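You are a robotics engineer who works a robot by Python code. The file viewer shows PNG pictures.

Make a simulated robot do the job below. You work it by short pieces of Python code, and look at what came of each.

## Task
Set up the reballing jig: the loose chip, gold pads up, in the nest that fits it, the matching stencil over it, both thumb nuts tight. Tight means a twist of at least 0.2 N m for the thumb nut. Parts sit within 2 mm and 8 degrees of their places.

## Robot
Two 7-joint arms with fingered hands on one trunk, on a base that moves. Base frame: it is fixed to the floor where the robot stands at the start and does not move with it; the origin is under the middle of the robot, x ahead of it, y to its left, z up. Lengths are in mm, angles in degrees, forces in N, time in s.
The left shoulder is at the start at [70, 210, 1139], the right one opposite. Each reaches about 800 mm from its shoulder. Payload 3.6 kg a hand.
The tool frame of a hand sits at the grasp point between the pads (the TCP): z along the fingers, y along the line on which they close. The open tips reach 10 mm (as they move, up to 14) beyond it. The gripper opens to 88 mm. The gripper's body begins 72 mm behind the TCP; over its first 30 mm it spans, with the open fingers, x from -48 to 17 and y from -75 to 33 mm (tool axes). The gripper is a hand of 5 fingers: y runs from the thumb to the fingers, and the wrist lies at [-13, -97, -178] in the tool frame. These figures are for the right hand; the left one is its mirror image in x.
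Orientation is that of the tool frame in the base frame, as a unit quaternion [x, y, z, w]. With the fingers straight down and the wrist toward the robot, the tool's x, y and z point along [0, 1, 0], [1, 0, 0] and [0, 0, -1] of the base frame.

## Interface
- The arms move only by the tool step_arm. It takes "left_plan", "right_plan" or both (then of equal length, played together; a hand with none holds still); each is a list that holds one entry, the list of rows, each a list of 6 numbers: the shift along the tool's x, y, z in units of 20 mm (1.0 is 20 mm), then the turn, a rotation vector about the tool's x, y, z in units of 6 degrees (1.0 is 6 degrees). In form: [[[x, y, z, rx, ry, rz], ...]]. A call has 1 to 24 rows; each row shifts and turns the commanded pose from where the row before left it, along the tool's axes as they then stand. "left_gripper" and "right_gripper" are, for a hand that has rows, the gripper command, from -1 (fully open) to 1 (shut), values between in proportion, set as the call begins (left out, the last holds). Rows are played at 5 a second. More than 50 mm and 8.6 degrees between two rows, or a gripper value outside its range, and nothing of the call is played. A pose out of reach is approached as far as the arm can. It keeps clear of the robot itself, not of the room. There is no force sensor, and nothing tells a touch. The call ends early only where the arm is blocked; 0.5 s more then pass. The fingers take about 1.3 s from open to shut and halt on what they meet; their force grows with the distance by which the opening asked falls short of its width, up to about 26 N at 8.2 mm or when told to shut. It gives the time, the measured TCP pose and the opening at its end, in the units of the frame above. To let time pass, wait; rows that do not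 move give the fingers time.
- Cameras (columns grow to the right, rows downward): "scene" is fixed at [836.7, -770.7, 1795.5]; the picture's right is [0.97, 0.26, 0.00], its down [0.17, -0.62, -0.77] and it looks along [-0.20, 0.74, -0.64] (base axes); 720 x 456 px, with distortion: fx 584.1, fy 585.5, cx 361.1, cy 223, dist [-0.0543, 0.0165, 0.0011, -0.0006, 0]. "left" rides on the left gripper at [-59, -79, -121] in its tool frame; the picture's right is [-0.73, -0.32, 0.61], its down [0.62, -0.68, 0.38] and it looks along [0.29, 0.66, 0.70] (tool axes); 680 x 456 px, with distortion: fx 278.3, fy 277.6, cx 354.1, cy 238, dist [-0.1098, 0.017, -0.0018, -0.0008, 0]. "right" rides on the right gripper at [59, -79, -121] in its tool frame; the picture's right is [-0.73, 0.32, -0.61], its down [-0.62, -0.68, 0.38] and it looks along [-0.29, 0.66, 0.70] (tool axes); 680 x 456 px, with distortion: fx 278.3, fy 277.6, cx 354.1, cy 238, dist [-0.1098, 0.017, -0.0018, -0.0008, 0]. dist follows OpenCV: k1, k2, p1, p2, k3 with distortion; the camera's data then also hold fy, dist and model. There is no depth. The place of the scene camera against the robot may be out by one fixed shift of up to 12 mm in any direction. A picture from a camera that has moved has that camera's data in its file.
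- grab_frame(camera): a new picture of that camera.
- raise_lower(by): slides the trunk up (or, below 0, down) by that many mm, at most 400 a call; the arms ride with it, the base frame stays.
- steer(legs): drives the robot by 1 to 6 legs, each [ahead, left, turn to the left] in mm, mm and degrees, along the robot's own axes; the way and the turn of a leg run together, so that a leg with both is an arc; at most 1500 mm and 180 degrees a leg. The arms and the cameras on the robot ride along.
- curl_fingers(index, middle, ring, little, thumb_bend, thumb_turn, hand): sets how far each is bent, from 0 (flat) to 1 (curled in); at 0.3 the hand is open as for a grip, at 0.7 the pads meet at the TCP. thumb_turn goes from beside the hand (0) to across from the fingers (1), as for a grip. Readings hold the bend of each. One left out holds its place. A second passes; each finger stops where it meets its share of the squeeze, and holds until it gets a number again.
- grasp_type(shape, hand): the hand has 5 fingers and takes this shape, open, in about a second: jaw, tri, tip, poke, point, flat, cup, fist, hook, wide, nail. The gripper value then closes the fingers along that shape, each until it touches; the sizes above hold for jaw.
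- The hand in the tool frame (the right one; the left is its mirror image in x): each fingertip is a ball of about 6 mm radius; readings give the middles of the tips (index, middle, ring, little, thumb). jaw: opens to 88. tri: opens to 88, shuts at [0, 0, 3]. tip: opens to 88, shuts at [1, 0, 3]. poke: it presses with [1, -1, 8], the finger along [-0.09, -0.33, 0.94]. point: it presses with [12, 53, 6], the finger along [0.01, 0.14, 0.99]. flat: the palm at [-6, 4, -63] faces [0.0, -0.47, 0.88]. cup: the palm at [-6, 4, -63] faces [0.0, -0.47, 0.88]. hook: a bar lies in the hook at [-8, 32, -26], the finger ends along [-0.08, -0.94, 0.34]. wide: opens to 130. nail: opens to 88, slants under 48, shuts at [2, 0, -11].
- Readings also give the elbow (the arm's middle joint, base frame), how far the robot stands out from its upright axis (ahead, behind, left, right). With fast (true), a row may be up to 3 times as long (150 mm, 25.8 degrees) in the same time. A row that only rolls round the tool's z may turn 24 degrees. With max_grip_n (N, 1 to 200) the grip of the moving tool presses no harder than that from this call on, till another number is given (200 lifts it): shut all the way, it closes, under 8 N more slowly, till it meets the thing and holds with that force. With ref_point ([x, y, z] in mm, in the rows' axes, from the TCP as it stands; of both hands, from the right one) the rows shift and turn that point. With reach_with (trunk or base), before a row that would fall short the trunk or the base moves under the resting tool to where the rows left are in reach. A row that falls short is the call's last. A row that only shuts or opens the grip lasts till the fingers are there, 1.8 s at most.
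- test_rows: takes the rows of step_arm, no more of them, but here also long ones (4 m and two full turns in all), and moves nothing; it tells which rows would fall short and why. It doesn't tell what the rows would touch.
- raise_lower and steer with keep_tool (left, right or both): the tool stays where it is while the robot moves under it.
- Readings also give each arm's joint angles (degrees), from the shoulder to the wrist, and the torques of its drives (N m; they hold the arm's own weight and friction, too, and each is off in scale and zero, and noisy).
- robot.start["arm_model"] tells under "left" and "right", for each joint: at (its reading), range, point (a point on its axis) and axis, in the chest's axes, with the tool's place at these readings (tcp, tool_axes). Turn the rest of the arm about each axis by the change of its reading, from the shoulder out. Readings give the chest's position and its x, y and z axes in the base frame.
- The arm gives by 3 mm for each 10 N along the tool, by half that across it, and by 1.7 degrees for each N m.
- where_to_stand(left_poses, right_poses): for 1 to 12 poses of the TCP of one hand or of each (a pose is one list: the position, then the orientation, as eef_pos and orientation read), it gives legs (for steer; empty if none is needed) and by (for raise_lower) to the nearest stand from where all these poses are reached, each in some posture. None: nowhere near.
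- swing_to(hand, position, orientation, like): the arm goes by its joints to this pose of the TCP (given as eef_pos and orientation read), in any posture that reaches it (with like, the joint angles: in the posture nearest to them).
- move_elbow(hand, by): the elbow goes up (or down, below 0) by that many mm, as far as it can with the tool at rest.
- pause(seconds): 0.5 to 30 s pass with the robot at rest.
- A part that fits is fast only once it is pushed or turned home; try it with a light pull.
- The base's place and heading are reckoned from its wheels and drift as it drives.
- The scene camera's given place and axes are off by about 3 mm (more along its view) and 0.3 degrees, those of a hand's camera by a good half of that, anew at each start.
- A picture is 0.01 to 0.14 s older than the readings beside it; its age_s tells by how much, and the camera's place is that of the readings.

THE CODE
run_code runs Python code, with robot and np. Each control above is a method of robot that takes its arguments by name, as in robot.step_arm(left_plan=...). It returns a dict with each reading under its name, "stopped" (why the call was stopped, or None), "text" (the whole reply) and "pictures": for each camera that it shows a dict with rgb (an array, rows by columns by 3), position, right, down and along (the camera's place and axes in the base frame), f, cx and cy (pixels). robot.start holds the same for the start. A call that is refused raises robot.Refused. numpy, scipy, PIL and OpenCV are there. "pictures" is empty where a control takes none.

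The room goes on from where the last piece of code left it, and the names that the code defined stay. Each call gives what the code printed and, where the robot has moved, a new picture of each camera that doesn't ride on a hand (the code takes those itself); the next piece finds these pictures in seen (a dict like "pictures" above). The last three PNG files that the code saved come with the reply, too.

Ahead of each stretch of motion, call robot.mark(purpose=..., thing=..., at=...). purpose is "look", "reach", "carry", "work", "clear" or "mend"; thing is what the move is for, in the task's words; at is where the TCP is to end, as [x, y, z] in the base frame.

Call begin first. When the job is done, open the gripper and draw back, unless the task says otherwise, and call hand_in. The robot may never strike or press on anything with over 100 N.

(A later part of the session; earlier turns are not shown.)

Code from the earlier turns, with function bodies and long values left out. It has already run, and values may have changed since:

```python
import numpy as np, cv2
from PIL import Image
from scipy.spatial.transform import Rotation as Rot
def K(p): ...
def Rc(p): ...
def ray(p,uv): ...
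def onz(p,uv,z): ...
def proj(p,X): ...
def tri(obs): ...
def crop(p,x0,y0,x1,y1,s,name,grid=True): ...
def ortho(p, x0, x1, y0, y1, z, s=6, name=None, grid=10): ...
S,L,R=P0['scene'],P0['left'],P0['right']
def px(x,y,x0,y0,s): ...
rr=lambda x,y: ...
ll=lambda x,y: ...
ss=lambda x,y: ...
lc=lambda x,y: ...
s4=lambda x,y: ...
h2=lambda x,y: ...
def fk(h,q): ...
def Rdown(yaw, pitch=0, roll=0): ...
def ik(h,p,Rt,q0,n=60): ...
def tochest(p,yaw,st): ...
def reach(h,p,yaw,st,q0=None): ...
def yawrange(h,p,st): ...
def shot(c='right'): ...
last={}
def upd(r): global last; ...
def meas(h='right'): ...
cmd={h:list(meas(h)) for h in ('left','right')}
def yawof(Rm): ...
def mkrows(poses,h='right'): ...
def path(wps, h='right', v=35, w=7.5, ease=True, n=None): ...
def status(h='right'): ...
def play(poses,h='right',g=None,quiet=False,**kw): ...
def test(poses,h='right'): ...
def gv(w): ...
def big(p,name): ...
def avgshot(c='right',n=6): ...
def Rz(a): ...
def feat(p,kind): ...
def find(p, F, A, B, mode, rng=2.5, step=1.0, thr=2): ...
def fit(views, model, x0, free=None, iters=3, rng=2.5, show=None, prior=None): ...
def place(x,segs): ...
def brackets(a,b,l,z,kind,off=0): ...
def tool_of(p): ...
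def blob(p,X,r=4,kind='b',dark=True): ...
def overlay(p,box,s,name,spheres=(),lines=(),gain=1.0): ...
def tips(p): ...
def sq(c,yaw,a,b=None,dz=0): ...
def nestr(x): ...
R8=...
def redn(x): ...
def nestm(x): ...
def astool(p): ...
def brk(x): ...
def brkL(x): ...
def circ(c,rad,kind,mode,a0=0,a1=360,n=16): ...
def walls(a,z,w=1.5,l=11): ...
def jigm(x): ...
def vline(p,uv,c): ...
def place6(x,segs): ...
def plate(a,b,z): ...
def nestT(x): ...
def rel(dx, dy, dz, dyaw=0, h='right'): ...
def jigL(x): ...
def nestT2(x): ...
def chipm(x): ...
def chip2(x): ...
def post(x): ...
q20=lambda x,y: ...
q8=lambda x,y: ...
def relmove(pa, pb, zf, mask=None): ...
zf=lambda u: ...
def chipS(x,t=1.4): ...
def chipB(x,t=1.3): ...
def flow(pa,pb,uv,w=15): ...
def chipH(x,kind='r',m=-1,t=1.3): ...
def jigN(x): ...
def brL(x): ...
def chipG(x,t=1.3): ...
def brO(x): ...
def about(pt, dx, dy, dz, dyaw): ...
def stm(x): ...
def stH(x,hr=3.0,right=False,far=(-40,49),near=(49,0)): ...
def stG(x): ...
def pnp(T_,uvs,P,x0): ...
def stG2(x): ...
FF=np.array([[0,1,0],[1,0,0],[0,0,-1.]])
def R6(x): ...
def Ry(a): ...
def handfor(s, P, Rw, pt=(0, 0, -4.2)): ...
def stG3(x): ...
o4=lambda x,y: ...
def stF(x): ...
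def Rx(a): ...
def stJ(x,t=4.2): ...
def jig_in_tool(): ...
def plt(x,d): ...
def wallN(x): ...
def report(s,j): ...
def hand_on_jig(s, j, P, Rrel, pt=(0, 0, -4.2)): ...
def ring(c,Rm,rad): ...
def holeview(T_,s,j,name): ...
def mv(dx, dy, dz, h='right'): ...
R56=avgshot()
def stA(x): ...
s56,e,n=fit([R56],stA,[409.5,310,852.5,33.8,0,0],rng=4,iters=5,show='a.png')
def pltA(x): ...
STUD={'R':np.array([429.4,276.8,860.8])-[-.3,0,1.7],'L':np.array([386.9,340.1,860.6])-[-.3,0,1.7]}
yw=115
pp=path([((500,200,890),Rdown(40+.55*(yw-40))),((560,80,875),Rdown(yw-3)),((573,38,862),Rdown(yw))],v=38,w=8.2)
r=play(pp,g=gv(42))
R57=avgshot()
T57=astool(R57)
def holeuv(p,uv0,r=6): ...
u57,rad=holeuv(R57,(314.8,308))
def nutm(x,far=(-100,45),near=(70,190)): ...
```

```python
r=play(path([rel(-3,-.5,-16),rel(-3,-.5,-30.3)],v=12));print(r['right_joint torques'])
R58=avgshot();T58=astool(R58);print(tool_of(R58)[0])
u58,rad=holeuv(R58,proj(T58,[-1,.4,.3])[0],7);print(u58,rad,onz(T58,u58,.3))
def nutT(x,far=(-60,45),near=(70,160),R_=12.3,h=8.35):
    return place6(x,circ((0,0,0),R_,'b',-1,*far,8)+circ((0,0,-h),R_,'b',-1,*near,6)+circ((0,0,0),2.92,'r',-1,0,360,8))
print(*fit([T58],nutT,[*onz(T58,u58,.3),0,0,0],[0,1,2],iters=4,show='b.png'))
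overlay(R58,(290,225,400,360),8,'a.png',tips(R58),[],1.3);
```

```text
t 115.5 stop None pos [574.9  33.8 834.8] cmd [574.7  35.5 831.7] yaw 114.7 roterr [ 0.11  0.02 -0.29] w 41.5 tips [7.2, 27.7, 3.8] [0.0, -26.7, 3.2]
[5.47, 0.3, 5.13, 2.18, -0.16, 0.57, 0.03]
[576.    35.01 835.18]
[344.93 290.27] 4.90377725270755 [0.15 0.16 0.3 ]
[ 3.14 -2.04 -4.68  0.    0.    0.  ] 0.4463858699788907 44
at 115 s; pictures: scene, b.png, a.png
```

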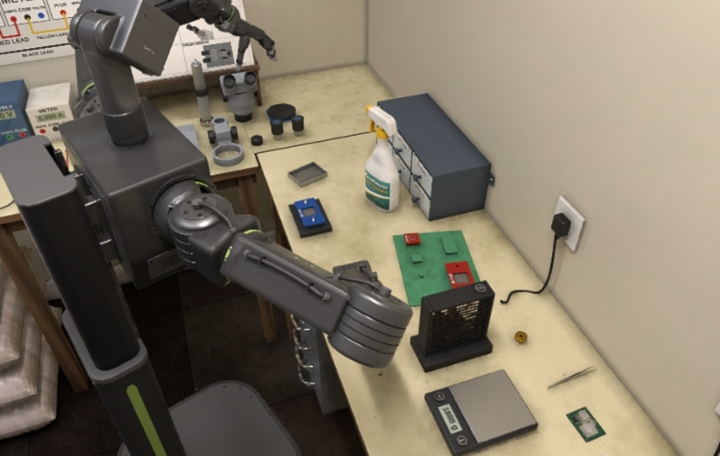

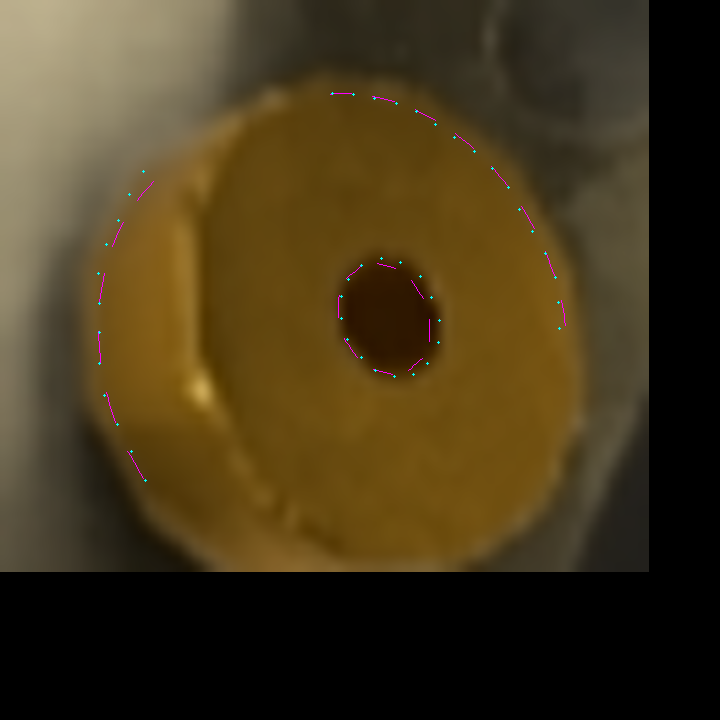

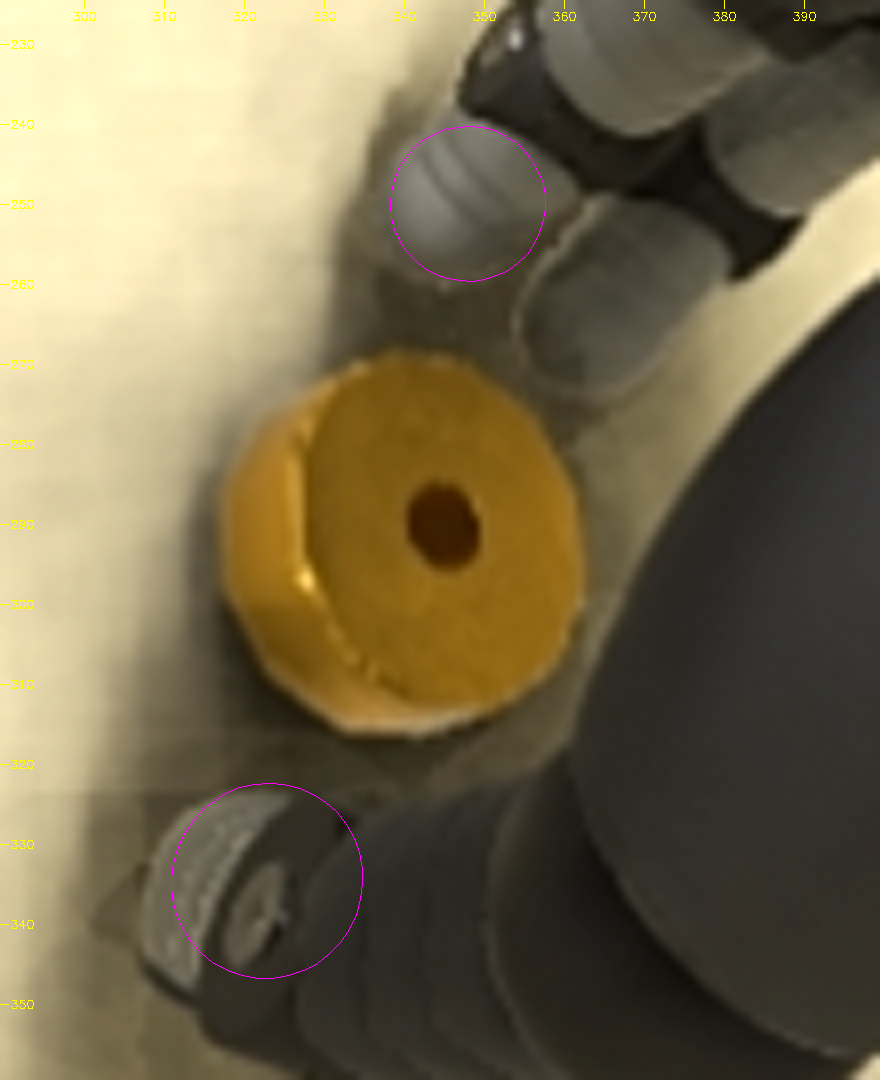

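```python
_feat=feat
def feat(p,kind):
    if kind=='brass':
        I=p['rgb'].astype(float);return 100*(I[...,0]-I[...,2])/(I.sum(2)+30)*2
    return _feat(p,kind)
def nutm(x,far=(-100,45),near=(70,190),k='gold'):
    return place([*x[:3],0],circ((0,0,0),x[3],k,1,*far,10)+circ((0,0,-x[4]),x[3],k,1,*near,8)+circ((0,0,0),x[5],'r',-1,0,360,8))
for k in ('gold','brass'):
    print(k,*fit([T57],lambda x:nutm(x,k=k),[*onz(T57,u57,-30),12.3,8.5,2.9],[0,1,3,4,5],iters=4))
    print(k,*fit([T58],lambda x:nutm(x,k=k),[*onz(T58,u58,.3),12.3,8.5,2.9],[0,1,3,4,5],iters=4,show='b.png'))
for z in (-33,-30,-27): print(z,onz(T57,u57,z)+[3,.5,30.3],onz(T58,u58,z+30.3))
```

```text
gold [ -4.05  -0.37 -30.    12.33   8.9    2.93] 0.28310983811993684 52
gold [ 0.15  0.1   0.3  12.38  8.91  2.99] 0.16997542360373438 52
brass [ -4.02  -0.26 -30.    12.21   8.74   2.93] 0.2023625068284184 52
brass [ 0.23  0.11  0.3  12.33  8.    2.98] 0.5751014817359213 52
-33 [ 0.31 -1.   -2.7 ] [ 2.12 -1.31 -2.7 ]
-30 [-1.18  0.18  0.3 ] [0.15 0.16 0.3 ]
-27 [-2.66  1.36  3.3 ] [-1.82  1.62  3.3 ]
at 115 s; pictures: b.png
```

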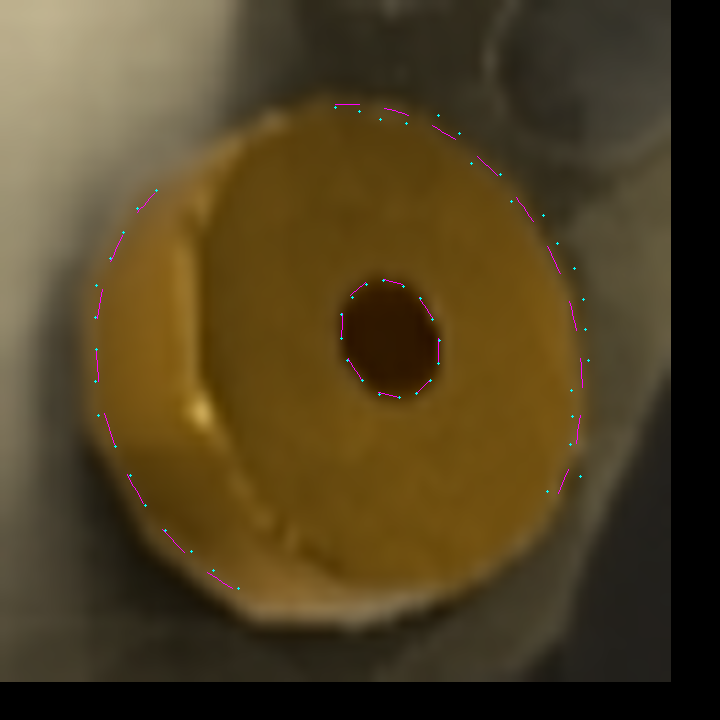

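```python
r=play([rel(.8,0,0)],g=1,max_grip_n=7)
r=play([tuple(cmd['right'])],g=1);print(r['right_fingertips'])
R59=avgshot(n=4);T59=astool(R59)
robot.mark(purpose='carry',thing='thumb nut',at=[430,277,872])
r=play([rel(0,0,d) for d in (4,10,16)]);print(r['right_fingertips'])
R60=avgshot(n=4);T60=astool(R60)
Image.fromarray(np.hstack([overlay(p,(300,240,385,335),8,None,[],[],1.4) for p in (R59,R60)])).save('a.png')
```

```text
t 117.4 stop None pos [575.5  34.9 834.3] cmd [574.4  36.2 831.7] yaw 114.7 roterr [ 0.11  0.02 -0.29] w 18.8 tips [8.0, 13.4, 3.2] [0.3, -16.8, 1.7]
t 117.8 stop None pos [575.5  34.9 834.3] cmd [574.4  36.2 831.7] yaw 114.7 roterr [ 0.11  0.02 -0.29] w 18.7 tips [7.7, 12.7, 2.3] [0.3, -16.8, 1.7]
[[7.7, 12.7, 2.3], [-6.9, 15.4, 3.5], [-21.5, -6.0, -53.2], [-32.2, -6.9, -57.4], [0.3, -16.8, 1.7]]
t 119.4 stop None pos [574.  35. 850.] cmd [574.4  36.2 847.7] yaw 115.2 roterr [-0.02  0.11  0.18] w 18.7 tips [7.7, 12.7, 2.3] [0.3, -16.8, 1.7]
[[7.7, 12.7, 2.3], [-6.9, 15.4, 3.5], [-20.6, -4.2, -54.7], [-30.8, -4.6, -59.8], [0.3, -16.8, 1.7]]
at 119 s; pictures: scene, a.png
```

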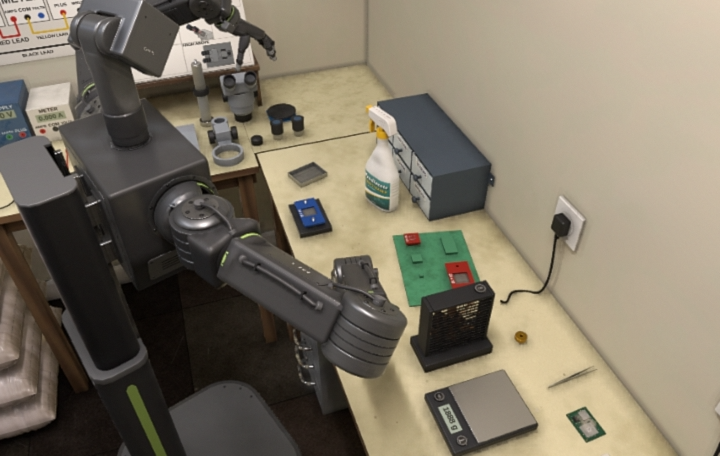

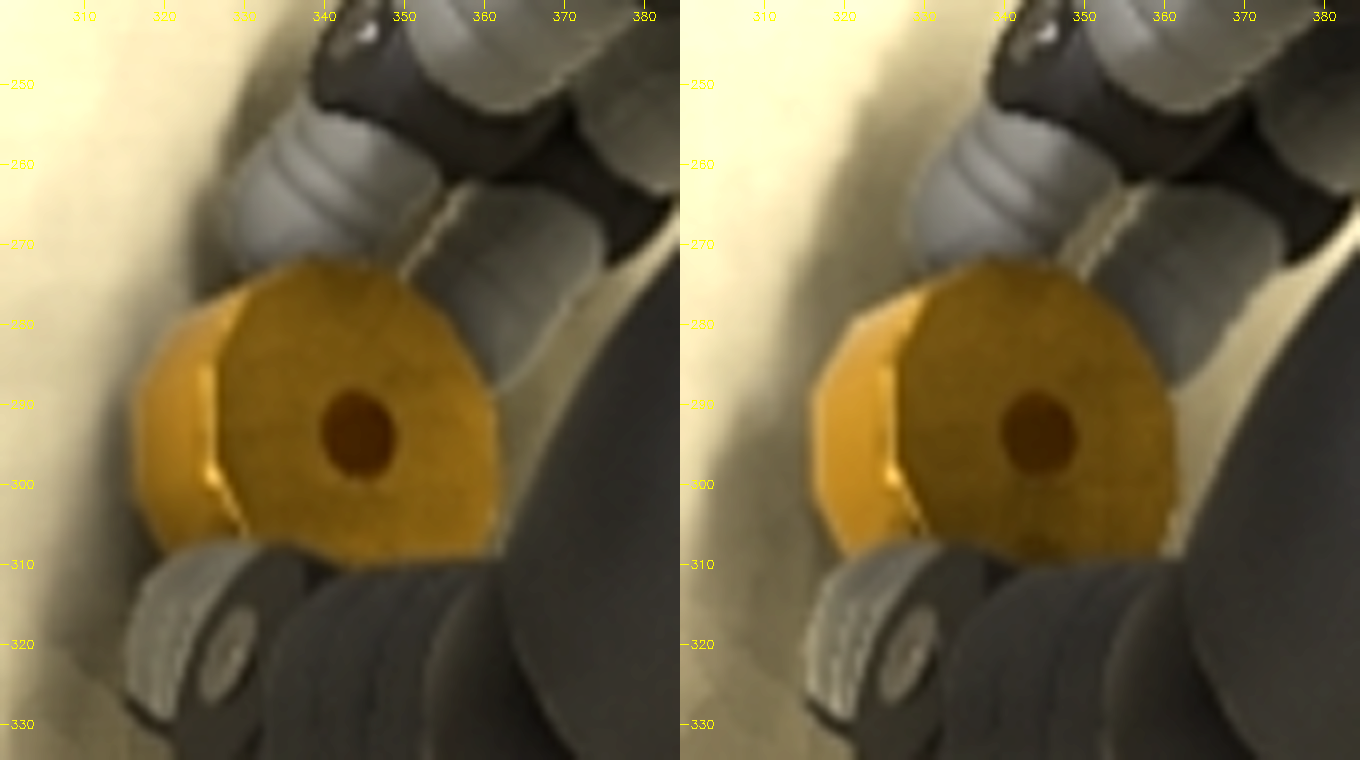

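```python
def nutT(x,far=(-100,45),near=(70,135),R_=12.35,h=8.9):
    return place6(x,circ((0,0,0),R_,'gold',1,*far,10)+circ((0,0,-h),R_,'gold',1,*near,5)+circ((0,0,0),2.96,'r',-1,0,360,8))
for T_,R_ in ((T59,R59),(T60,R60)):
    u,rad=holeuv(R_,(344,293.7),7)
    nn,e,n=fit([T_],nutT,[*onz(T_,u,.4),0,0,0],[0,1],iters=4);print(u,nn,e,*fit([T_],nutT,nn,[0,1,2,4,5],iters=4,show='b.png'))
NUT=np.array([nn[0],nn[1],0.])
def at_stud(k,yaw,z,off=None,d=(0,0,0)):
    o=NUT if off is None else off
    P=STUD[k]+d;return (np.array([P[0],P[1],z])-Rz(yaw)@np.array([o[0],o[1],0]),Rdown(yaw))
for y0 in (170,185,200):
    pp=path([((562,120,880),Rdown(115+.3*(y0-115))),((470,240,890),Rdown(y0-8)),at_stud('R',y0,880)],v=30,w=8.2)
    st_=[at_stud('R',y,868) for y in np.arange(y0,5,-22)]
    t_=robot.test_rows(right_plan=[mkrows(pp+st_)])['text'];print(y0,len(pp),len(st_),t_[:330])
```

```text
[344.35 293.92] [-1.92 -0.3   0.4   0.    0.    0.  ] 0.18484709804765412 [-2.57  0.08  1.29  0.    0.47 -0.6 ] 0.1357145692868244 46
[344.34 294.6 ] [-1.93 -0.21  0.4   0.    0.    0.  ] 0.2851468055999777 [-2.65  0.23  1.48  0.    0.41  0.5 ] 0.2580233112101422 45
170 12 8 every row is in reach
right fingertips at the last pose, as now bent (base frame): [[442.0, 288.0, 867.0], [448.0, 274.0, 867.0], [433.0, 255.0, 925.0], [435.0, 245.0, 929.0], [415.0, 272.0, 868.0]]
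185 12 9 every row is in reach
right fingertips at the last pose, as now bent (base frame): [[443.0, 286.0, 867.0], [448.0, 271.0, 867.0], [431.0, 255.0, 925.0], [432.0, 245.0, 929.0], [415.0, 273.0, 868.0]]
200 13 9 every row is in reach
right fingertips at the last pose, as now bent (base frame): [[440.0, 289.0, 867.0], [448.0, 276.0, 867.0], [436.0, 256.0, 925.0], [440.0, 246.0, 929.0], [416.0, 270.0, 868.0]]
at 119 s; pictures: scene, b.png
```

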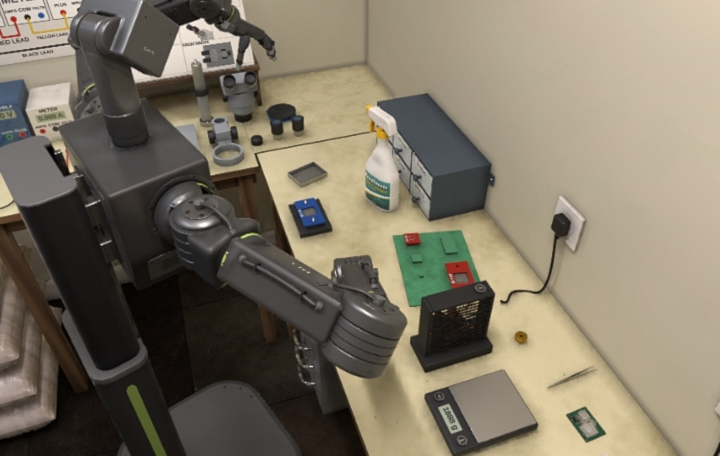

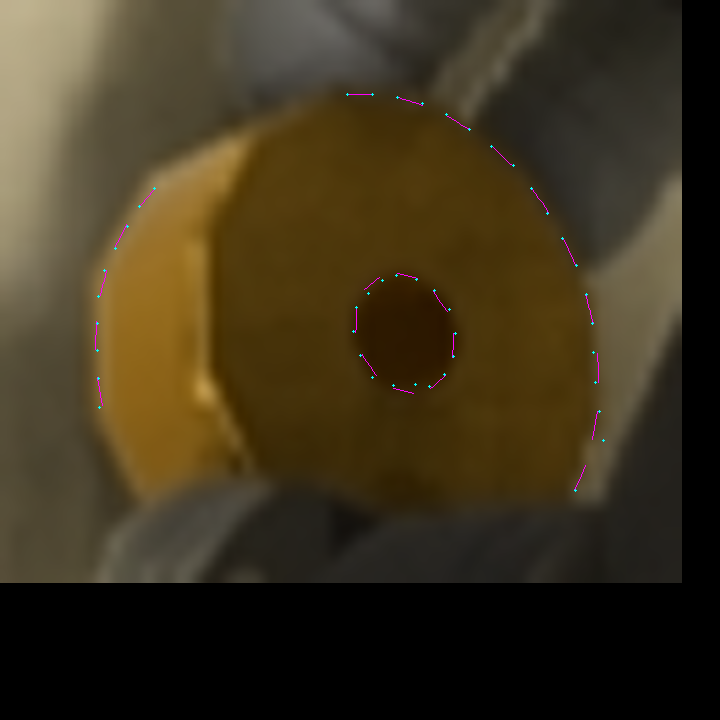

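```python
y0=185
pp=path([((562,120,880),Rdown(115+.3*(y0-115))),((470,240,890),Rdown(y0-8)),at_stud('R',y0,879)],v=30,w=8.2)
r=play(pp);print(r['right_joint angles'],r['right_fingertips'],r['right_elbow'])
R61=avgshot(n=4);T61=astool(R61);print(tool_of(R61)[0])
big(R61,'r.png');overlay(R61,(280,240,390,350),9,'a.png',[],[],1.5);
```

```text
t 122.2 stop None pos [427.3 274.2 880. ] cmd [427.8 276.4 879. ] yaw -175.1 roterr [ 0.09 -0.24 -0.06] w 18.4 tips [7.7, 12.7, 2.3] [1.4, -17.4, 3.4]
[81.3, 13.0, -103.8, 78.8, 122.5, -61.0, -80.0] [[7.7, 12.7, 2.3], [-6.9, 15.4, 3.5], [-20.6, -4.2, -54.7], [-30.8, -4.6, -59.8], [1.4, -17.4, 3.4]] [637.1, 39.4, 1147.0]
[428.36 275.51 880.81]
at 122 s; pictures: scene, r.png, a.png
```

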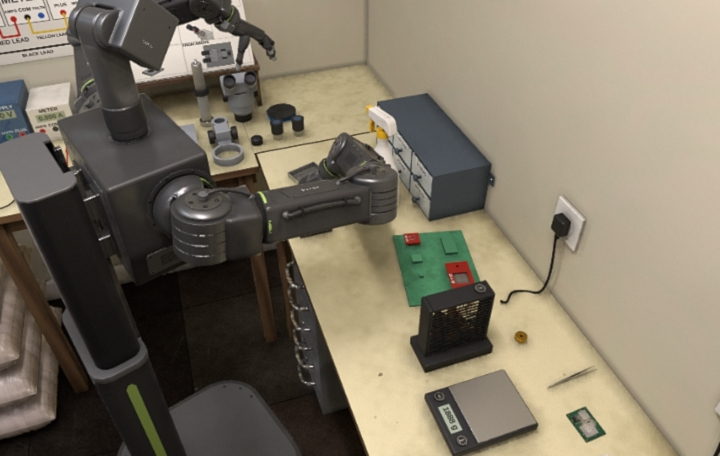

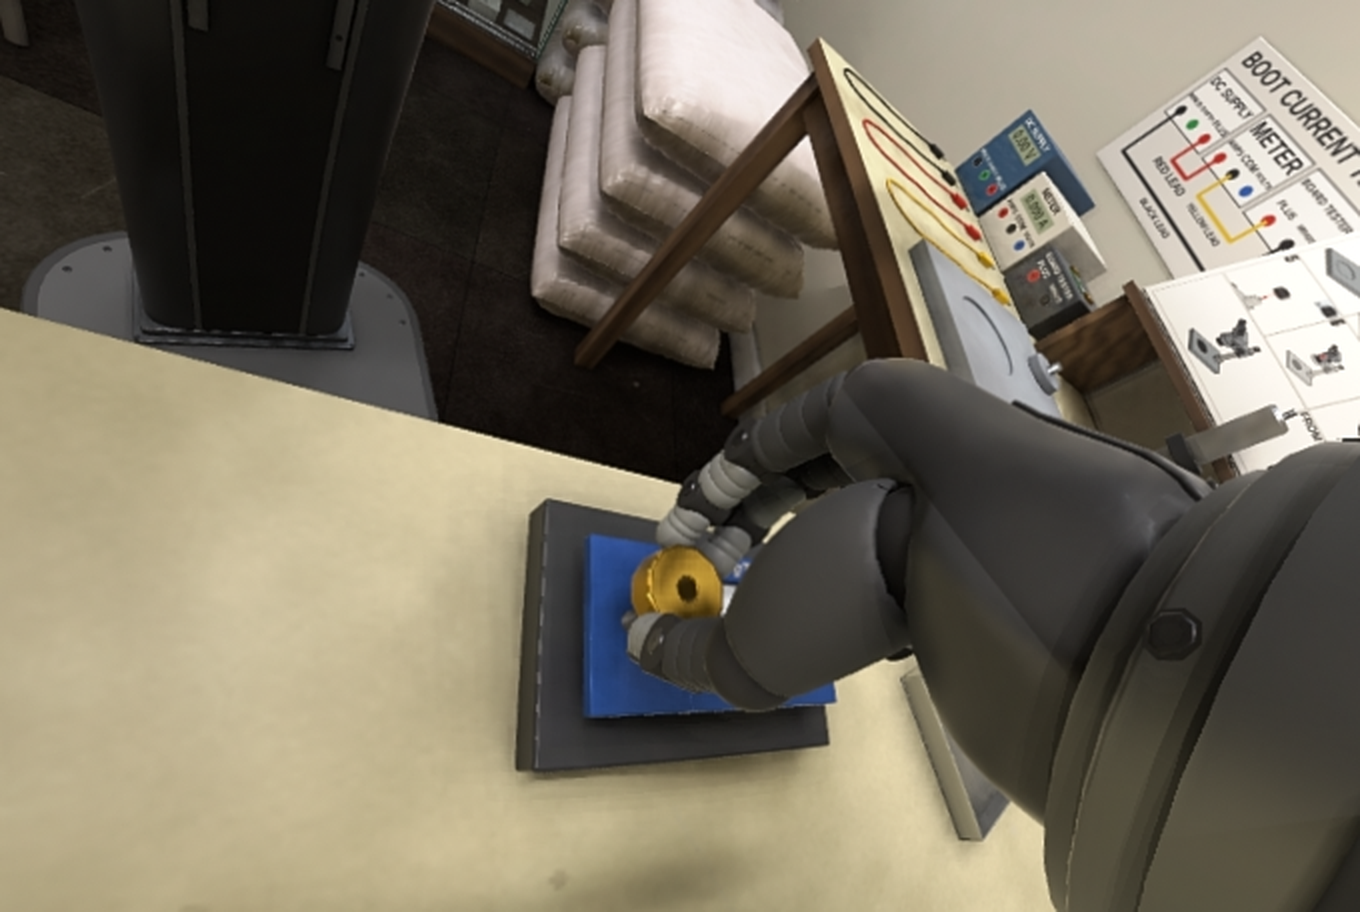

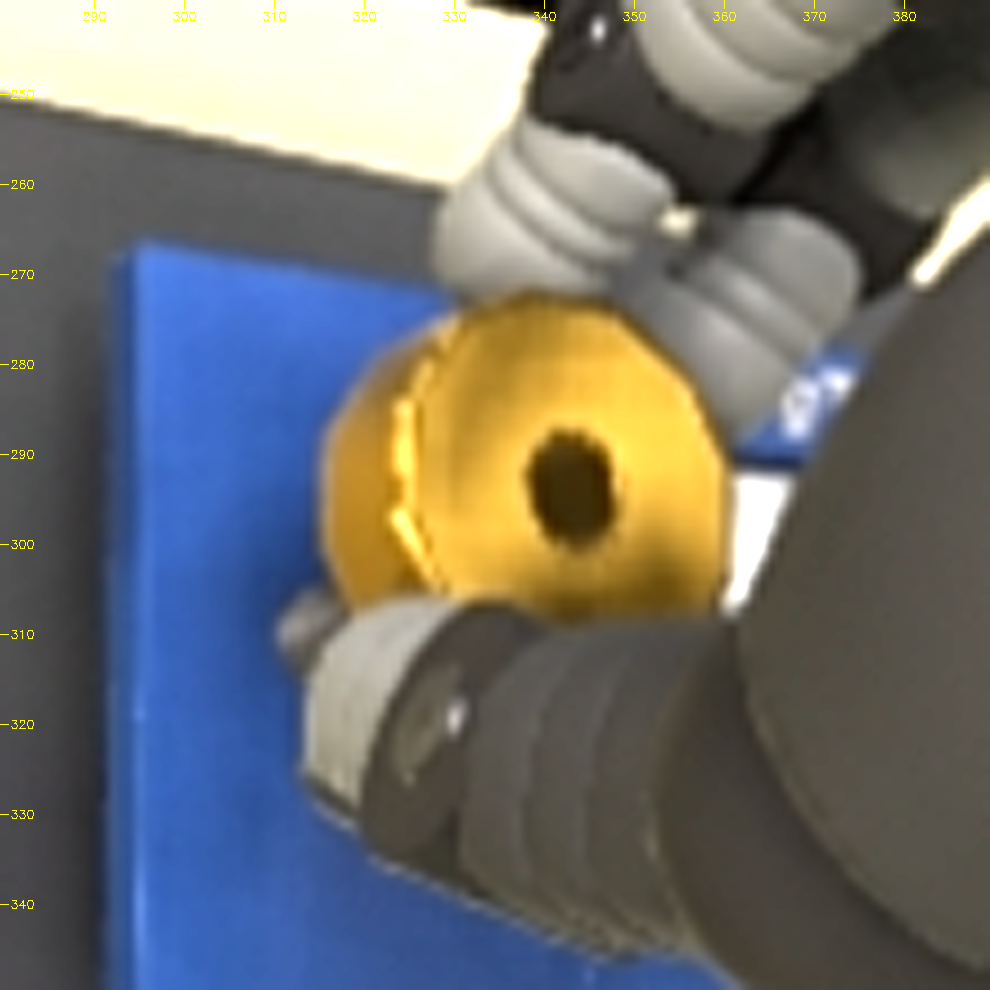

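```python
def visible_fit(T_,model,x0,free,**kw):
    return fit([T_],model,x0,free,**kw)
def stR(x):
    a,b=27,52
    return place6(x,[((a,-49,0),(a,-40,0),'blue',1),((a,-5,0),(a,14,0),'blue',1),((-a+3,-b,-4.2),(a-3,-b,-4.2),'blue',1),((-a,-30,0),(-a,-49,0),'blue',1)])
def plR(x):
    return place6(x,[((40.6,-57,-2.39),(40.6,-10,-2.39),'gray',2),((-40.6,-25,-2.39),(-40.6,-57,-2.39),'gray',-1),((-37,-61.2,-2.39),(37,-61.2,-2.39),'gray',2)])
def in_tool(P,Rw,T_=None):
    p,Rm=cmd['right'];RU=Rm@FF;y,pt,rl=Rot.from_matrix(RU.T@Rw).as_euler('ZYX',degrees=True);return np.r_[RU.T@(np.array(P)-p),y,rl,pt]
OFF=np.array([-.3,0,1.7])
sg=in_tool(np.array([408.3,309.0,851.0])-OFF,Rz(34.5));print(sg)
o2=lambda x,y:px(x,y,0,0,2)
x,f=pnp(T61,np.array([o2(591,534),o2(590,717),o2(836,700)]),[(-27,-52,0),(27,-52,0),(27,52,0)],sg);print(x,f)
overlay(T61,(245,235,430,400),6,'a.png',[],[sq(sg,sg[3],27,52),sq(sg,sg[3],40.6,61.2,-11.6),ring(in_tool(STUD['R'],np.eye(3))[:3],np.eye(3),2.5),ring(in_tool(STUD['R']-[0,0,10],np.eye(3))[:3],np.eye(3),2.5)],1.3)
u,rad=holeuv(R61,(343,294),7)
nn,e,n=fit([T61],nutT,[*onz(T61,u,.7),0,0,0],[0,1],iters=4);print(u,nn,e,*fit([T61],nutT,nn,[0,1,2,4,5],iters=4,show='b.png'))
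```

```text
[  16.28  -34.13  -29.7  -150.5     0.      0.  ]
[  13.28  -34.02  -28.9  -149.72    0.53    2.02] [ 0.  0.  0. -0. -0.  0.]
[343.18 294.42] [-2.8   0.48  0.7   0.    0.    0.  ] 0.48228935108586607 [-2.61  0.08 -0.04  0.    0.91 -2.81] 0.39912000409065923 44
at 122 s; pictures: a.png, b.png
```

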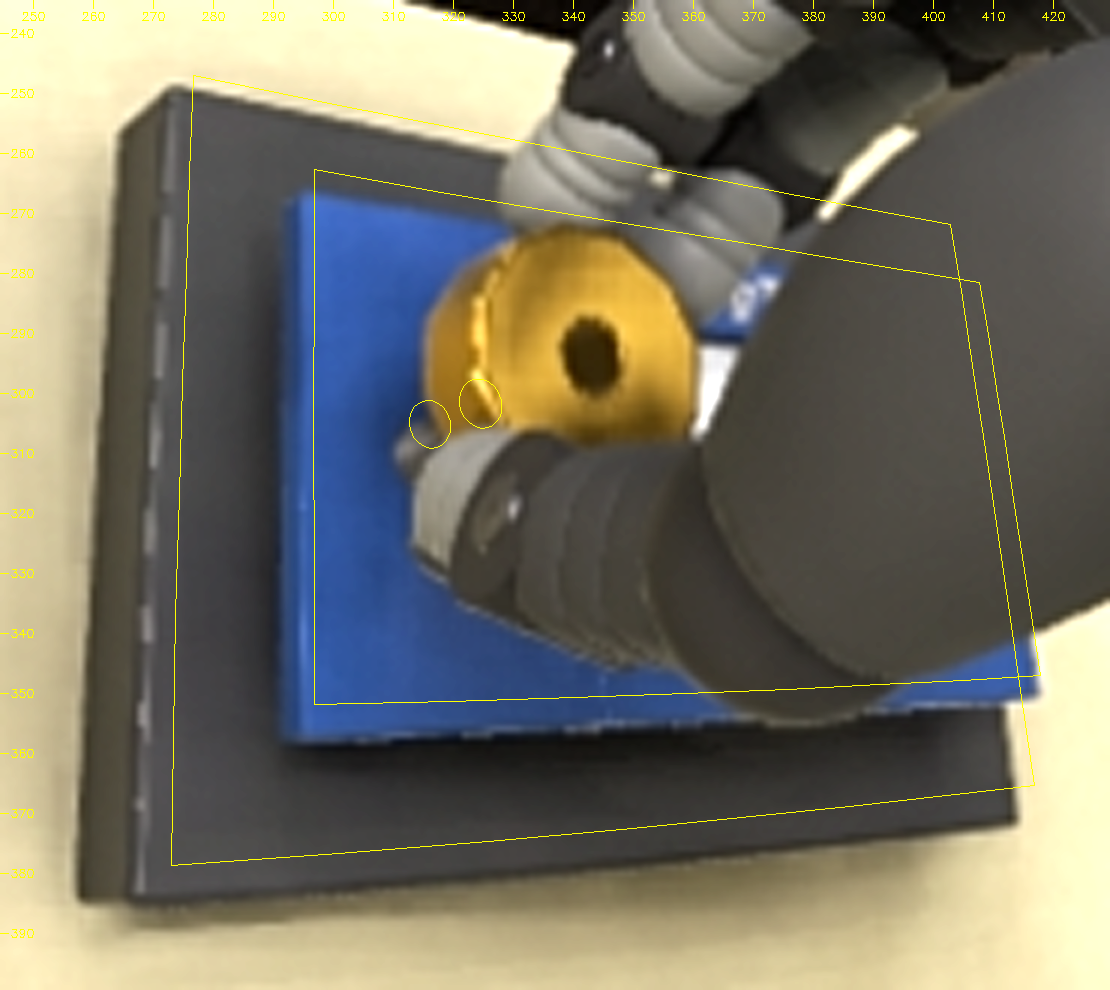

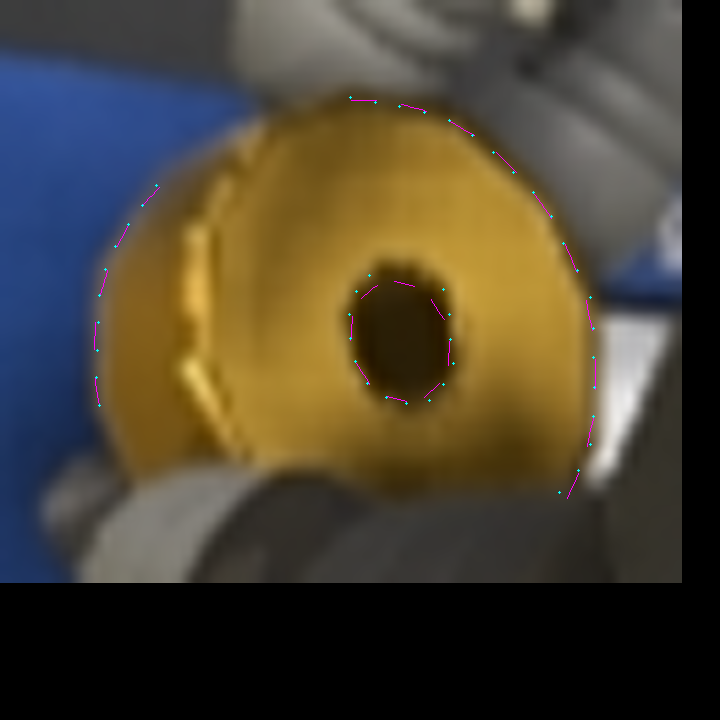

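```python
def stR(x):
    a,b=27,52
    return place6(x,[((a,-49,0),(a,8,0),'blue',1),((a,40,0),(a,49,0),'blue',1),((-a+3,-b,-4.2),(a-3,-b,-4.2),'blue',1),((-a,-30,0),(-a,-49,0),'blue',1),((a-1,b,0),(a-6,b,0),'blue',1)])
def plR(x):
    return place6(x,[((40.6,-57,-2.39),(40.6,57,-2.39),'gray',-1),((-40.6,-25,-2.39),(-40.6,-57,-2.39),'gray',-1),((38,61.4,-2.39),(27,61.4,-2.39),'gray',-1)])
s61,e,n=fit([T61],stR,[13.3,-34,-29.5,-150.3,0,0],[0,1,2,3],iters=5,rng=3,show='a.png');print(s61,e,n)
print(*fit([T61],stR,s61,iters=3))
j61,e,n=fit([T61],plR,[13.3,-34,-38.7,-151,0,0],[0,1,2,3],iters=5,rng=3,show='b.png');print(j61,e,n)
print('stud by stencil',s61[:3]+Rz(s61[3])@[-.7,-38.4,9.8],'by plate',j61[:3]+Rz(j61[3])@[0,-38,19.2])
for z in (-30.5,-29.5,-28.5):
    a,e,n=fit([T61],stR,[*s61[:2],z,*s61[3:]],[0,1,3],iters=3);b,e2,n=fit([T61],plR,[*j61[:2],z-9.4,*j61[3:]],[0,1,3],iters=3)
    print(z,a[:3]+Rz(a[3])@[-.7,-38.4,9.8],e,b[:3]+Rz(b[3])@[0,-38,19.2],e2)
def nutO(x): return nutT(x)[:15]
for z in (-.3,.4,1.1): print(*fit([T61],nutO,[-2.6,.3,z,0,0,0],[0,1],iters=3),*fit([T60],nutO,[-2,-.2,z,0,0,0],[0,1],iters=3))
```

```text
[  12.78  -34.02  -28.67 -150.39    0.      0.  ] 0.22931007543660473 118
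[  13.82  -35.76  -29.91 -150.22    2.18    6.25] 0.45433469801258514 128
[   8.75  -29.03  -34.98 -151.11    0.      0.  ] 0.14874803260663436 155
stud by stencil [ -5.58  -0.29 -18.87] by plate [ -9.61   4.24 -15.78]
-30.5 [ -4.98  -1.   -20.7 ] 0.4444243206121619 [ -9.72   4.03 -20.7 ] 0.19241288278728172
-29.5 [ -5.28  -0.61 -19.7 ] 0.28417895634503465 [ -9.76   4.2  -19.7 ] 0.17168166868500975
-28.5 [ -5.64  -0.24 -18.7 ] 0.2572976650249844 [ -9.8    4.36 -18.7 ] 0.16358579582071464
[-2.07  0.06 -0.3   0.    0.    0.  ] 0.2364369917936188 30 [-1.4  -0.43 -0.3   0.    0.    0.  ] 0.3427269972722709 29
[-2.57  0.34  0.4   0.    0.    0.  ] 0.23819202119690888 30 [-1.93 -0.16  0.4   0.    0.    0.  ] 0.27925582078937566 29
[-3.09  0.62  1.1   0.    0.    0.  ] 0.2902243251324074 30 [-2.44  0.11  1.1   0.    0.    0.  ] 0.2328657931487785 29
at 122 s; pictures: a.png, b.png
```

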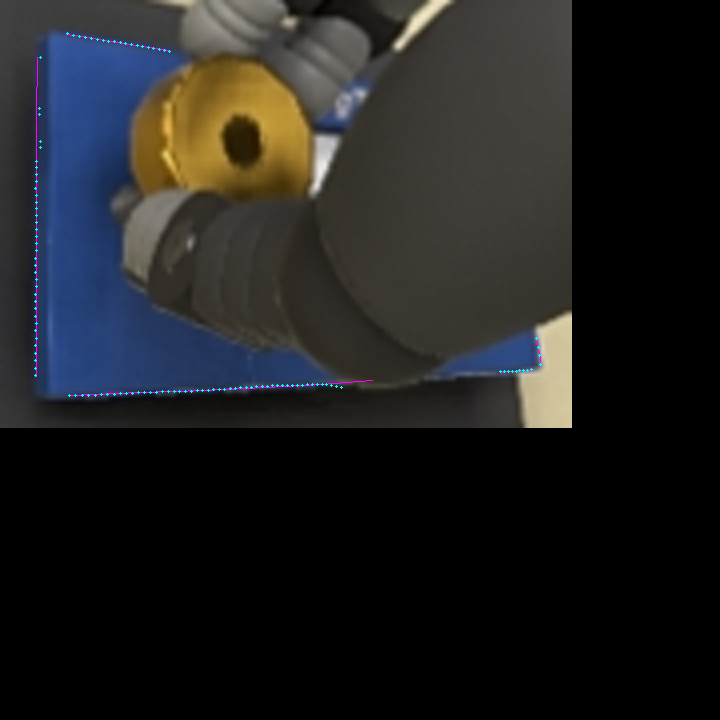

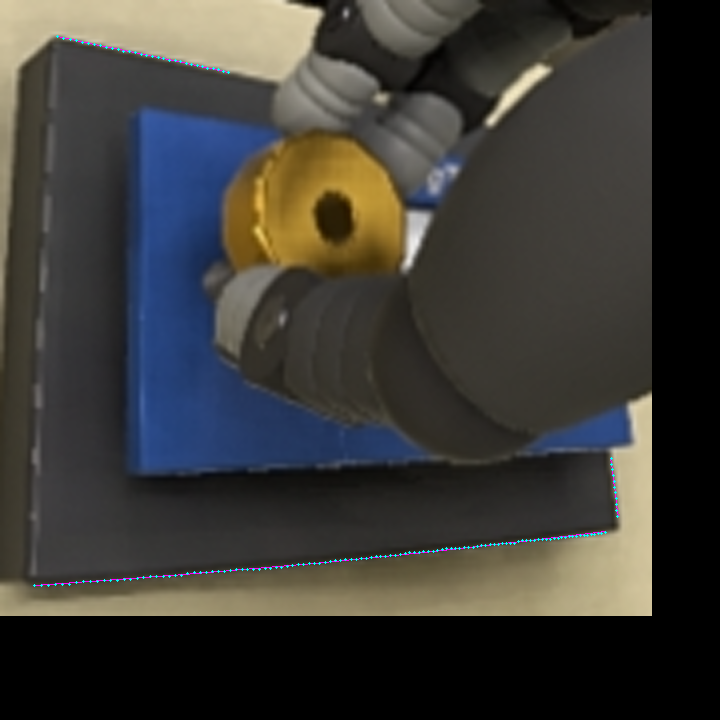

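```python
def stR(x):
    a,b=27,52
    return place6(x,[((a,-49,0),(a,-2,0),'blue',1),((a,40,0),(a,49,0),'blue',1),((-10,-b,-4.2),(a-3,-b,-4.2),'blue',1),((-a,-30,0),(-a,-49,0),'blue',1),((a-1,b,0),(a-6,b,0),'blue',1)])
s61,e,n=fit([T61],stR,s61,[0,1,2,3],iters=3,rng=2);print(s61,e,n)
sb=s61[:3]+Rz(s61[3])@[-.7,-38.4,0];hb=s61[:3]+Rz(s61[3])@[0,-38,0];print(sb)
overlay(T61,(286,262,332,326),14,'a.png',[],[ring(sb,np.eye(3),2.5),ring(hb,np.eye(3),3.26),sq(s61,s61[3],27,52),sq(s61,s61[3],27,52,-4.2)],1.6)
# plate corners triangulated in the stencil's frame from two views
def in_frame(p,x):
    q=dict(p);Rm=R6(x);q['position']=Rm.T@(p['position']-x[:3]);M=Rm.T@Rc(p);q['right'],q['down'],q['along']=M[:,0],M[:,1],M[:,2];return q
s56b,e,n=fit([R56],stA,s56*[1,1,1,1,0,0],[0,1,2,3]);print(s56b)
A=in_frame(R56,s56b);B=in_frame(T61,s61)
a4=lambda x,y:px(x,y,120,170,4);b6=lambda x,y:px(x,y,245,235,6)
print('far right',tri([(A,a4(969,587)),(B,b6(136,899))]));print('far left',tri([(A,a4(491,141)),(B,b6(1017,823))]));print('near right',tri([(A,a4(768,1000)),(B,b6(171,87))]))
X=tri([(A,a4(969,587)),(B,b6(136,899))])[0];print('bottom',vline(B,b6(76,901),X))
```

```text
[  12.8   -34.    -28.7  -150.36    0.      0.  ] 0.1540427967692519 113
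[ -5.58  -0.28 -28.7 ]
[408.16 309.2  851.12  34.63  -0.     0.  ]
far right (array([ 40.31, -62.42, -13.61]), [0.0, 0.0])
far left (array([ 42.58,  60.64, -14.39]), [0.15, 0.15])
near right (array([-41.65, -61.6 , -12.85]), [0.28, 0.28])
bottom [ 40.72 -62.46 -29.55]
at 122 s; pictures: a.png
```

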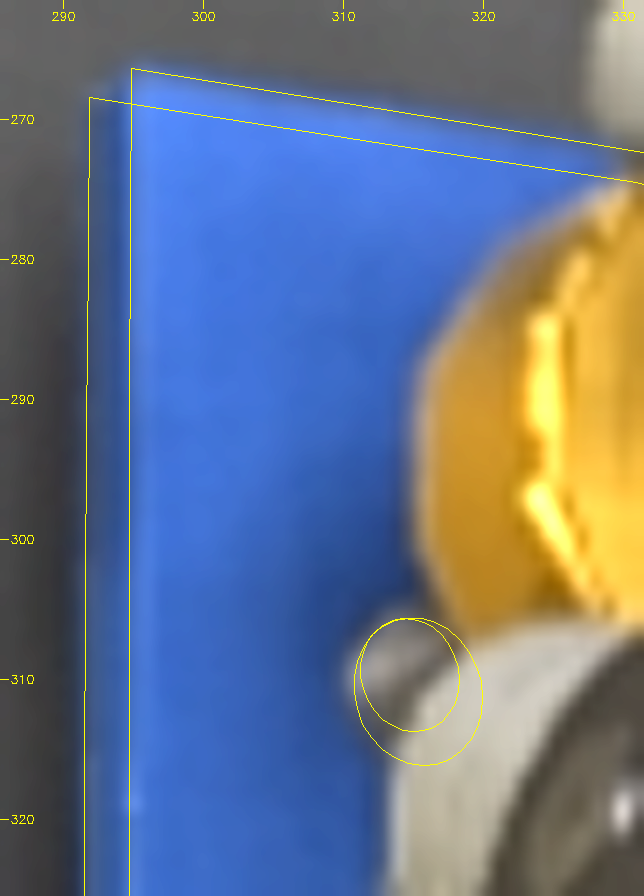

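```python
def look_nut(s0,n0,show=None,k='R',model=None):
    P=avgshot(n=4);T_=astool(P)
    s,e,n=fit([T_],model or stR,s0,[0,1,2,3],iters=5,rng=3)
    nn,e2,n2=fit([T_],nutO,n0,[0,1],iters=4)
    stud=s[:3]+Rz(s[3])@([-.7,-38.4,9.8] if k=='R' else [0,37.8,9.8])
    print('stencil',s[:4],round(e,2),'stud top',stud,'nut',nn[:3],round(e2,2),'tq',last['right_joint torques'])
    if show: overlay(T_,(280,245,385,345),9,show,[],[ring(stud-[0,0,9.8],np.eye(3),2.5),ring(nn[:3],np.eye(3),12.35)],1.5)
    return P,T_,s,nn,stud
r=play([rel(-2,-.45,-3),rel(-3.0,-.65,-6.0)])
R62,T62,s62,n62,sd=look_nut(s61+[3,.65,6,0,0,0],[-2.6,.35,.4,0,0,0],'a.png')
```

```text
t 123.1 stop None pos [429.9 277.  874.5] cmd [430.7 277.3 873. ] yaw -175.2 roterr [ 0.09 -0.24 -0.22] w 18.7 tips [7.7, 12.7, 2.3] [1.1, -17.4, 2.1]
stencil [  15.77  -32.58  -23.01 -150.29] 0.26 stud top [ -2.66   1.11 -13.21] nut [-2.39  0.17  0.4 ] 0.23 tq [14.26, -1.13, 7.33, 0.52, 0.37, 0.08, 0.0]
at 123 s; pictures: scene, a.png
```

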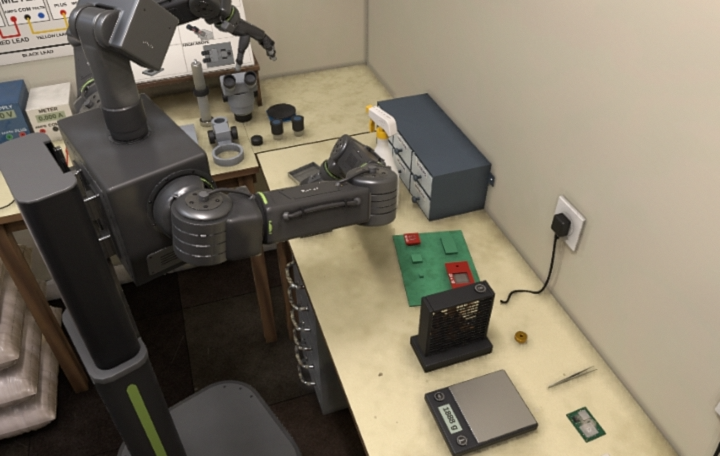

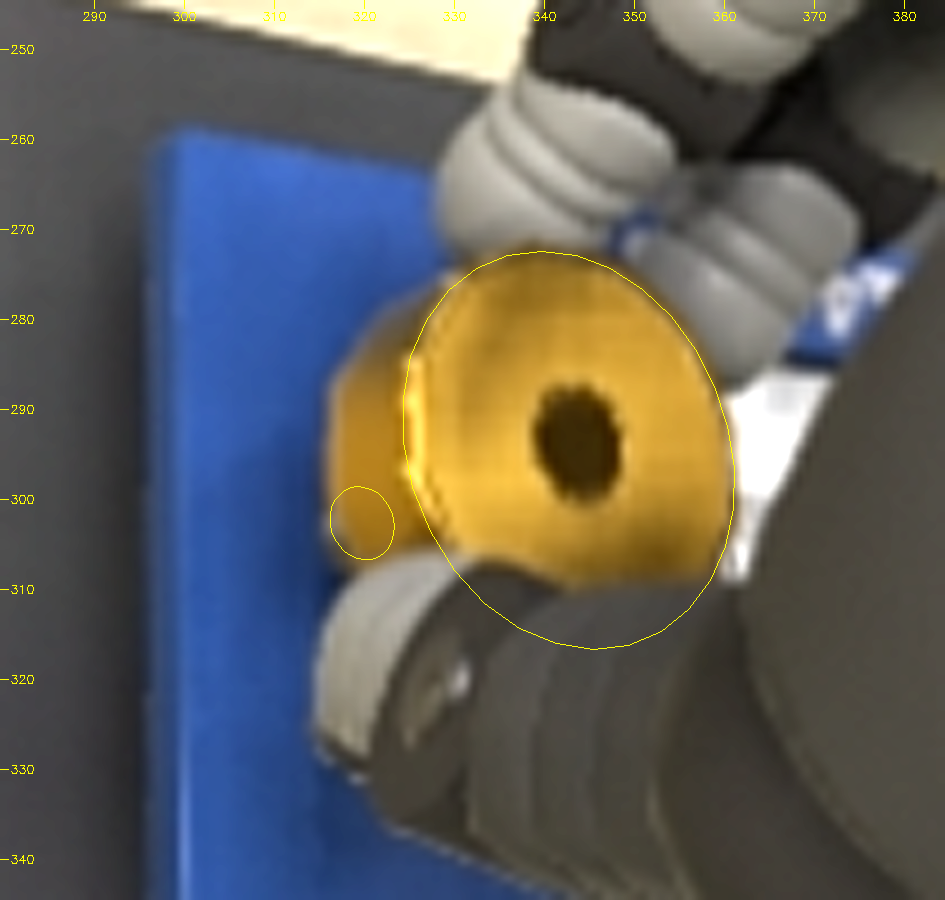

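```python
def avgshot(c='right',n=6):
    shot(c);shot(c)
    ps=[shot(c) for i in range(n)];p=dict(ps[-1]);p['rgb']=np.clip(np.mean([q['rgb'].astype(float) for q in ps],0)+.5,0,255).astype('u1');return p
R62,T62,s62,n62,sd=look_nut(s62,n62,'a.png')
```

```text
stencil [  15.75  -32.59  -22.93 -150.29] 0.25 stud top [ -2.67   1.11 -13.13] nut [-2.39  0.16  0.4 ] 0.21 tq [14.26, -1.13, 7.33, 0.52, 0.37, 0.08, 0.0]
at 123 s; pictures: a.png
```

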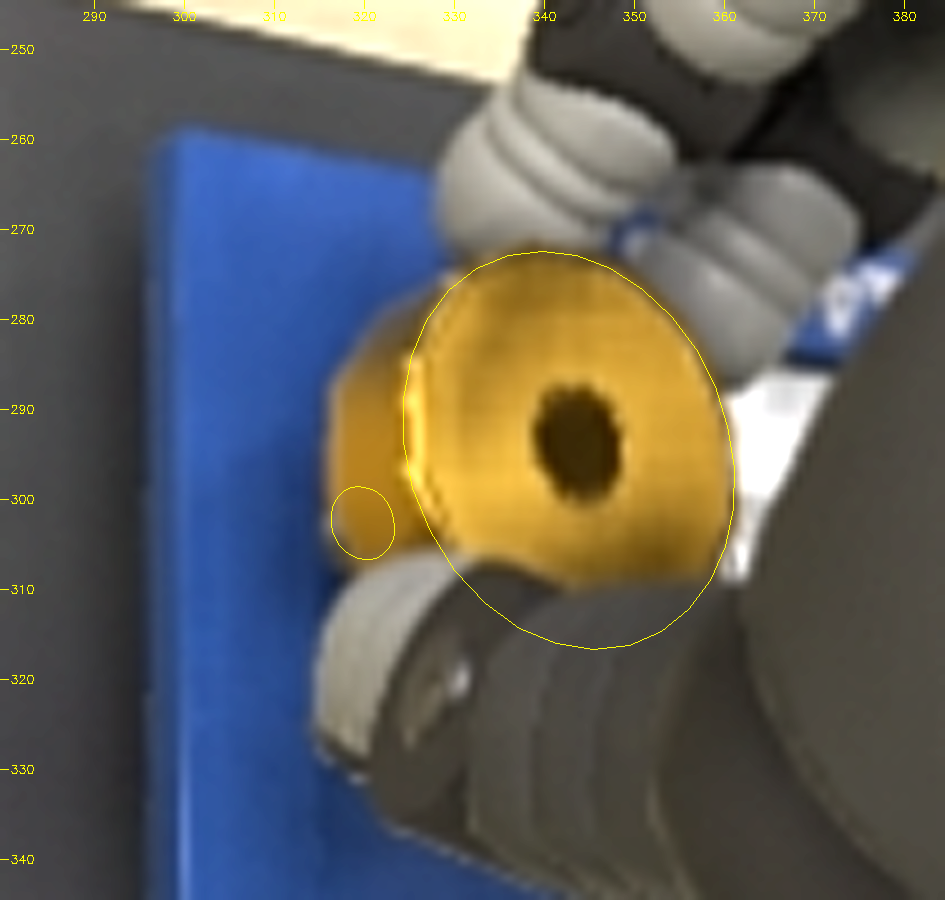

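```python
r=play([rel(-.25,.8,-.6),rel(-.25,.8,-2.4),rel(-.25,.8,-4.2)])
R63,T63,s63,n63,sd=look_nut(s62+[.25,-.8,3.5,0,0,0],n62,'a.png')
```

```text
t 124.0 stop None pos [430.1 276.1 871. ] cmd [431.  276.6 868.8] yaw -175.1 roterr [ 0.17 -0.15 -0.06] w 18.7 tips [7.7, 12.7, 2.3] [1.1, -17.4, 2.1]
stencil [  16.09  -32.37  -19.12 -150.25] 0.29 stud top [-2.36  1.32 -9.32] nut [-2.37  0.23  0.4 ] 0.28 tq [14.25, -0.82, 6.49, 0.7, 0.29, 0.28, 0.02]
at 124 s; pictures: scene, a.png
```

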